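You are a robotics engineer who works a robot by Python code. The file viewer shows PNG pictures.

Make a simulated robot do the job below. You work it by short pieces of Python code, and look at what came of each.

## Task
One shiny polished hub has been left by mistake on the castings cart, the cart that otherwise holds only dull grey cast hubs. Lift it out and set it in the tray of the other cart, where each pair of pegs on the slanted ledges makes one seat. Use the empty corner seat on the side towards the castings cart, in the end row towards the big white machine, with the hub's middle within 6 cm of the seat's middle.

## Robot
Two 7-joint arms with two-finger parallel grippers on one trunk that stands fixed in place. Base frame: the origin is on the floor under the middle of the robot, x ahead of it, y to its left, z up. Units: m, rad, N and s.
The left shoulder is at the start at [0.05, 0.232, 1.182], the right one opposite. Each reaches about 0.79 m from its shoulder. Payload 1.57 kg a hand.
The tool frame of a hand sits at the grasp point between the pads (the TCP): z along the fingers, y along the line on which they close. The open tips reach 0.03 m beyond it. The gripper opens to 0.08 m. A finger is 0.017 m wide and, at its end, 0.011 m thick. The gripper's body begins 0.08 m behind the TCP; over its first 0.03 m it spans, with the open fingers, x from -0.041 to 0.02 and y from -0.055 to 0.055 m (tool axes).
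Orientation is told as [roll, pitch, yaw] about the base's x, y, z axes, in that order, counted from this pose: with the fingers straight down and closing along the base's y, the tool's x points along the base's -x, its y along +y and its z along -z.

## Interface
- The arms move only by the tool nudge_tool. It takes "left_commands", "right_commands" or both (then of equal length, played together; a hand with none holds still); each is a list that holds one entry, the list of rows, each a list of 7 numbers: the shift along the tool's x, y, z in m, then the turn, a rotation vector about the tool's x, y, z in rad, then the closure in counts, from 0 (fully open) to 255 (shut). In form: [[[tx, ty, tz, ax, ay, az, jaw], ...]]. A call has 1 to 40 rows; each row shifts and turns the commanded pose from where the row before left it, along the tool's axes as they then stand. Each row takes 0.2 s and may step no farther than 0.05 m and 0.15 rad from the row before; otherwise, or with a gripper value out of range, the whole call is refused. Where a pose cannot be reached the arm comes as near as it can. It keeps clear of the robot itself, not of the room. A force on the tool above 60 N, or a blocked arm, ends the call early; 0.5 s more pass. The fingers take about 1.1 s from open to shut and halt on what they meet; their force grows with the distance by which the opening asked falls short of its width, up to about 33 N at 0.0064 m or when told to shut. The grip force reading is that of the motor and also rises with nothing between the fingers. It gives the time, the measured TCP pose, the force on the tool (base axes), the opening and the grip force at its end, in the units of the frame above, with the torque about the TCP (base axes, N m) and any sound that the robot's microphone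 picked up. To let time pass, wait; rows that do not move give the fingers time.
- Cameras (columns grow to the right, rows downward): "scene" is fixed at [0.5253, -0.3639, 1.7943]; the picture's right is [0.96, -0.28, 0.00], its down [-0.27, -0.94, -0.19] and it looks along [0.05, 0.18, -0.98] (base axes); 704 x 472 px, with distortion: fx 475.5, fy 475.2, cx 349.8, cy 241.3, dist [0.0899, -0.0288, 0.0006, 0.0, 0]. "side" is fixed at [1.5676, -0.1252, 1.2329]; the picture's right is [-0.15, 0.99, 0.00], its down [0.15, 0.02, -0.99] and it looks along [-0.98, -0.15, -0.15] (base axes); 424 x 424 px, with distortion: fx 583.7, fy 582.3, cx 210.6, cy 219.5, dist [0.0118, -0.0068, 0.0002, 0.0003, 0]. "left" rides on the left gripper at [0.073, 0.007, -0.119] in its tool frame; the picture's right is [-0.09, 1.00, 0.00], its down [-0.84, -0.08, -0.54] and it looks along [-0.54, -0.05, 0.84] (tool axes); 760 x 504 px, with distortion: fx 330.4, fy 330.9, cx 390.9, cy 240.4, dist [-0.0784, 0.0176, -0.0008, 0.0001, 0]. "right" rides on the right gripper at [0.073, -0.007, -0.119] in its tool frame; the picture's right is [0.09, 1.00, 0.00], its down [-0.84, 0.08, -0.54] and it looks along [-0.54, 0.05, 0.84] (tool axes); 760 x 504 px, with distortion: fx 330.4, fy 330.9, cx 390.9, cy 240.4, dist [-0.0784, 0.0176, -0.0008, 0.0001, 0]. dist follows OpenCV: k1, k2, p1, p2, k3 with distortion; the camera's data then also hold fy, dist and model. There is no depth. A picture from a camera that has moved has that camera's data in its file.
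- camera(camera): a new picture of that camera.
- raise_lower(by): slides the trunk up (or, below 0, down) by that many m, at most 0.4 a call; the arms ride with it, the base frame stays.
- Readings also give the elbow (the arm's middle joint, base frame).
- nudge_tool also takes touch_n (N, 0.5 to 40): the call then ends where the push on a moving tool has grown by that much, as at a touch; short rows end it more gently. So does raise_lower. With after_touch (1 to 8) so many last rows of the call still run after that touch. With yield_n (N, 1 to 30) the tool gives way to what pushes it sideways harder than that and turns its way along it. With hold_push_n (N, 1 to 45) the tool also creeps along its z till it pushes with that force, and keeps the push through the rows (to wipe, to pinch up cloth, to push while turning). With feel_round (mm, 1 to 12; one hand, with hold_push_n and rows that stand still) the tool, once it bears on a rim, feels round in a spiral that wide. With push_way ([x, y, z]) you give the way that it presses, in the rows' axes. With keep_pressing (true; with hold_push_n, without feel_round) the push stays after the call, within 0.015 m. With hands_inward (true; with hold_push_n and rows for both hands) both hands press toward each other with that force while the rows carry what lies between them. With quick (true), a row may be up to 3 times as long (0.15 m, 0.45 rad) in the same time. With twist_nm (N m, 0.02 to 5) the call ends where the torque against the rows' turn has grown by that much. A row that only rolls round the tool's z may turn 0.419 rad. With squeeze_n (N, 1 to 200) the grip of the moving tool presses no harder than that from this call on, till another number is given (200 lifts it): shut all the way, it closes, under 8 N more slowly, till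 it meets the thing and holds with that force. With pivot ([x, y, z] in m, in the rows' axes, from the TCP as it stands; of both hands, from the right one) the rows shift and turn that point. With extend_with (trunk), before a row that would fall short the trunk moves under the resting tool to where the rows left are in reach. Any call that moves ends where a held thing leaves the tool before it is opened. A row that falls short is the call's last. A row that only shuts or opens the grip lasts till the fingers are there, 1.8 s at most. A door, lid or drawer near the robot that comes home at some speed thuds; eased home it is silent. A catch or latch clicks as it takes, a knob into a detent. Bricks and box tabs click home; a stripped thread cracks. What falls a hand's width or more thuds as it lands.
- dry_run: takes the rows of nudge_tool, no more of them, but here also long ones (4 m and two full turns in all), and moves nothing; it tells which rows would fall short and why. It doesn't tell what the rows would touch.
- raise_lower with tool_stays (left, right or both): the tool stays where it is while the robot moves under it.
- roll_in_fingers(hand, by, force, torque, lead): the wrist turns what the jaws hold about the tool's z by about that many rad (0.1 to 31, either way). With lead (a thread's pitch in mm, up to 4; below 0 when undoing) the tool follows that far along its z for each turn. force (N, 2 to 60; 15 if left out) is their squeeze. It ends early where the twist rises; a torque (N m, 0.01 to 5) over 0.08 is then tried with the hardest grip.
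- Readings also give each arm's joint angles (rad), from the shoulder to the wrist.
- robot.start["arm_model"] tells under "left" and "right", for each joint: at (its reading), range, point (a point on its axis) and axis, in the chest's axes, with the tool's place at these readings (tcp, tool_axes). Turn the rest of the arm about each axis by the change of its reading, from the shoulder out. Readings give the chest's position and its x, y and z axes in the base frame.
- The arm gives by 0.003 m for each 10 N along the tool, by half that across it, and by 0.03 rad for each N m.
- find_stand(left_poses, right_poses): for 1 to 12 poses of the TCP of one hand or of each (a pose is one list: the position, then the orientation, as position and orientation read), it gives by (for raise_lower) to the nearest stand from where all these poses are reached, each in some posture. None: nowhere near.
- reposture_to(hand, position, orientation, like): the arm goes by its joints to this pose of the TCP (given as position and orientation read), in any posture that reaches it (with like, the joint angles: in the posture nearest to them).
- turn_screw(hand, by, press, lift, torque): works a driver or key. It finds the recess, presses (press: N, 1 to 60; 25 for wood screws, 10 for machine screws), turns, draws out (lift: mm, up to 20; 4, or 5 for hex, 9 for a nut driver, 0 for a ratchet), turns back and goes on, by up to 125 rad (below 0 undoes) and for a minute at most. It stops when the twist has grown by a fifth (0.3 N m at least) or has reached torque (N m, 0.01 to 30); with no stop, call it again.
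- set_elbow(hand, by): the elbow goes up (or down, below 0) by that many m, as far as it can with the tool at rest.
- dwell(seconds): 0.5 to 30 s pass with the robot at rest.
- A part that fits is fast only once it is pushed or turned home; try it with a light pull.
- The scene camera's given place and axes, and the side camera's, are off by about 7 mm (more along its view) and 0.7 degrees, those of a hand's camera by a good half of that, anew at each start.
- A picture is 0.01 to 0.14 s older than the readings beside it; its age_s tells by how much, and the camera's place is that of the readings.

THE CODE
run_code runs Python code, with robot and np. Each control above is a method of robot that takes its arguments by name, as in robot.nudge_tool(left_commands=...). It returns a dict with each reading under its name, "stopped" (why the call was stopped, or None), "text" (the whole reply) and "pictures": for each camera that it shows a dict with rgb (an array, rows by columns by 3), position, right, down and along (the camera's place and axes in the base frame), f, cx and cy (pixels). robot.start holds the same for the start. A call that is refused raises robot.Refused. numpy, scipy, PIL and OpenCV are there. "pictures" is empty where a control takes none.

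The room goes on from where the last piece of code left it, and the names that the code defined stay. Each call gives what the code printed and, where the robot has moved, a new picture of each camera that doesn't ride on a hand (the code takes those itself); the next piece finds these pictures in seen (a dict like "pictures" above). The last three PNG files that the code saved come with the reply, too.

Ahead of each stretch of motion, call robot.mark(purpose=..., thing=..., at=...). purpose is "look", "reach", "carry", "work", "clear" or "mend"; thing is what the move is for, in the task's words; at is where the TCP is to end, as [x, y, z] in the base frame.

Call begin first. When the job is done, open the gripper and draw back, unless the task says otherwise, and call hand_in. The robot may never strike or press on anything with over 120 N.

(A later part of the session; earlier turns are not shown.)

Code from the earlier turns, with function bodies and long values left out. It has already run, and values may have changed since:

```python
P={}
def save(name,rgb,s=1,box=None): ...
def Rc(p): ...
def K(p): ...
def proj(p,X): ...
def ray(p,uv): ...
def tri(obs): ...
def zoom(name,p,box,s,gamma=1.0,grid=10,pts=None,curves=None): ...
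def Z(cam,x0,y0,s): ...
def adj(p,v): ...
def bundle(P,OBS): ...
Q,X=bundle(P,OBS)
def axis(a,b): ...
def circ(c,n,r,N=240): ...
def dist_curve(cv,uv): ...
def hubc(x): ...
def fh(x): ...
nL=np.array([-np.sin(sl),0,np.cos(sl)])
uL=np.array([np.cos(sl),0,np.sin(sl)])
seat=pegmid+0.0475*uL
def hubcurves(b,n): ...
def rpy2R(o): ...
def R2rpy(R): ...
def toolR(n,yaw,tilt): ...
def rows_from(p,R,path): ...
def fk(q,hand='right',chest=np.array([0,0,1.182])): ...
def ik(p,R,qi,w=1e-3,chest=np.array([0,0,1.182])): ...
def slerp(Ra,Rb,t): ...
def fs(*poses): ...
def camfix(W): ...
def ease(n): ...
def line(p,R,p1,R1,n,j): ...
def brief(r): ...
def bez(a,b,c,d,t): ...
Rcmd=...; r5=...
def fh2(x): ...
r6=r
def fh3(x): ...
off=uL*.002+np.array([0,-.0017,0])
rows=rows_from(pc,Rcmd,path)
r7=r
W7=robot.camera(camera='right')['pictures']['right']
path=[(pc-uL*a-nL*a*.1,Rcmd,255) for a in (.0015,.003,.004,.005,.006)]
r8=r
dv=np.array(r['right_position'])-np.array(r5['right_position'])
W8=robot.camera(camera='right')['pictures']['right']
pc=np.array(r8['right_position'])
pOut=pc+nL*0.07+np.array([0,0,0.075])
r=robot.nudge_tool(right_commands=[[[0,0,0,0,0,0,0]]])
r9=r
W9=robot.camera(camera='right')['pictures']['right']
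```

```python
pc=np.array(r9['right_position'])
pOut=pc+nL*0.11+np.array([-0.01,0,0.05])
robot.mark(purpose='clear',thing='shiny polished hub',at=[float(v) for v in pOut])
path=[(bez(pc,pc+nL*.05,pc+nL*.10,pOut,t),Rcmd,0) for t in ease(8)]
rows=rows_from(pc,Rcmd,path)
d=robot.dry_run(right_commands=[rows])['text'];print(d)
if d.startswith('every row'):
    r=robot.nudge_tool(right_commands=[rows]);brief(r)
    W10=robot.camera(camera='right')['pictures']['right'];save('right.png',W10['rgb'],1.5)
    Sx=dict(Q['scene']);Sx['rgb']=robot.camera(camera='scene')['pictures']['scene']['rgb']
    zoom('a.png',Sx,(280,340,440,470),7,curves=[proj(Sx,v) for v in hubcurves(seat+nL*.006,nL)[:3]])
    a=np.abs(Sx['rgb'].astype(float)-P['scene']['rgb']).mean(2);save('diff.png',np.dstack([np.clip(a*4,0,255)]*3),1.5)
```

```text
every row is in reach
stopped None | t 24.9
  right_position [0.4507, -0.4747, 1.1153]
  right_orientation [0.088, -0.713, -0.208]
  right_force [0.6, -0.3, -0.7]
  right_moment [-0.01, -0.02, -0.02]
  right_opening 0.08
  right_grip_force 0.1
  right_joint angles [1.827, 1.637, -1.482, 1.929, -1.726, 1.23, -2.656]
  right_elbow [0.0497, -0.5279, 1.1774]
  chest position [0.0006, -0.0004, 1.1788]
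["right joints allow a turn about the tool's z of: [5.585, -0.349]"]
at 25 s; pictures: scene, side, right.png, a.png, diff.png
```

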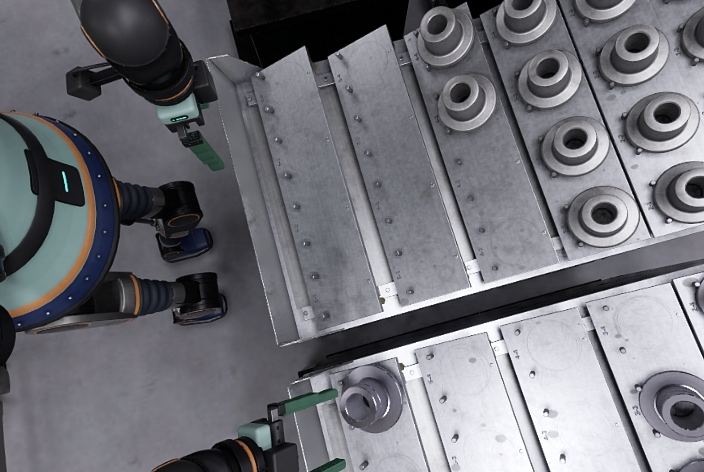

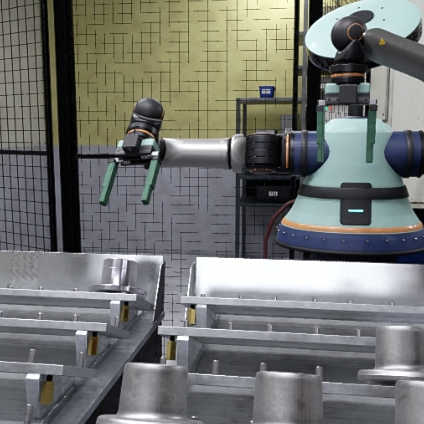

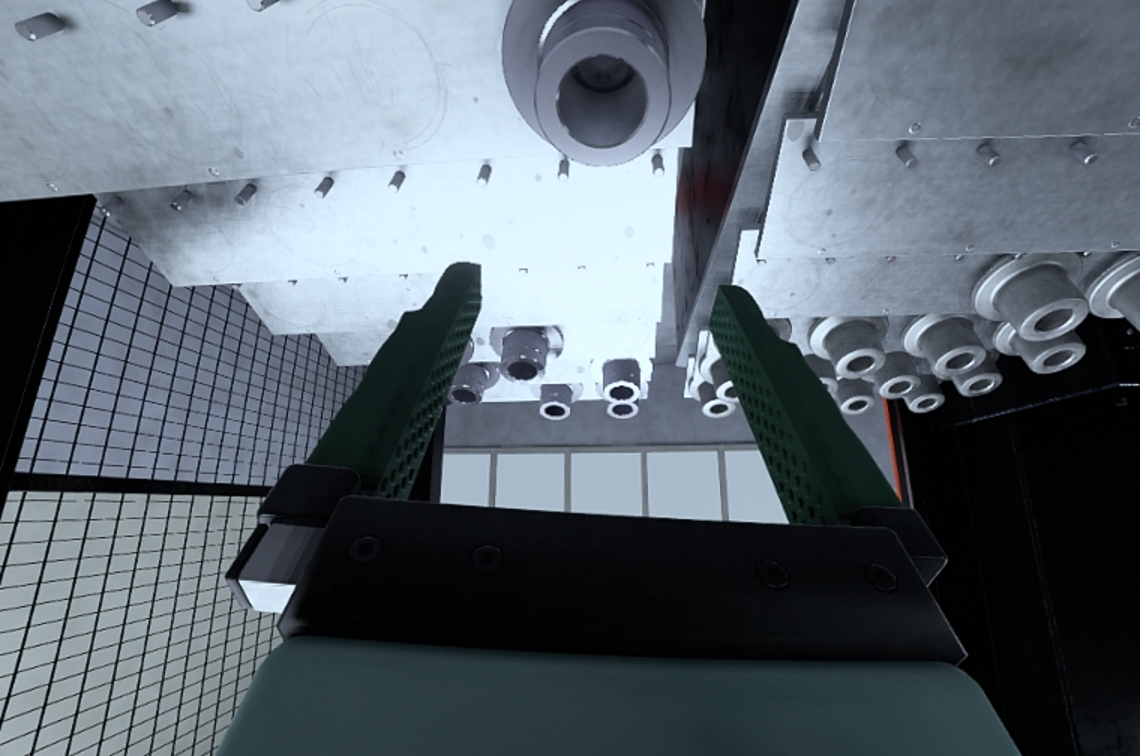

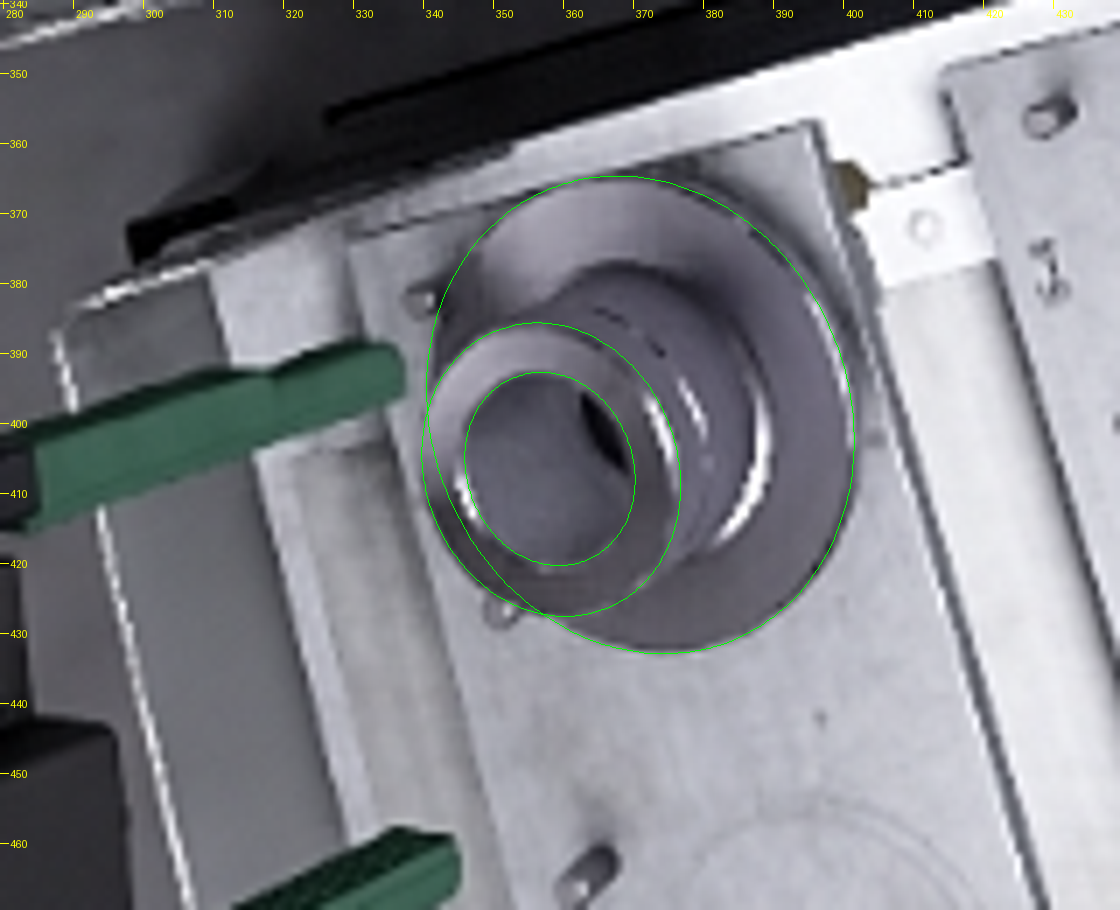

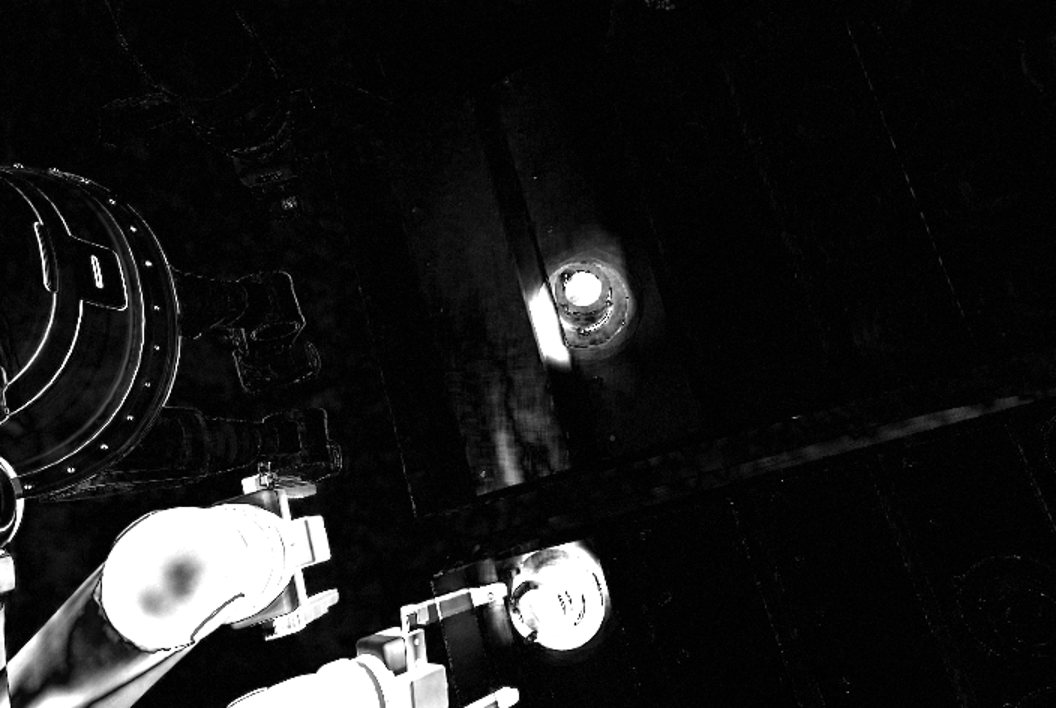

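Request:
hand_in()

```text
Handed in.
```

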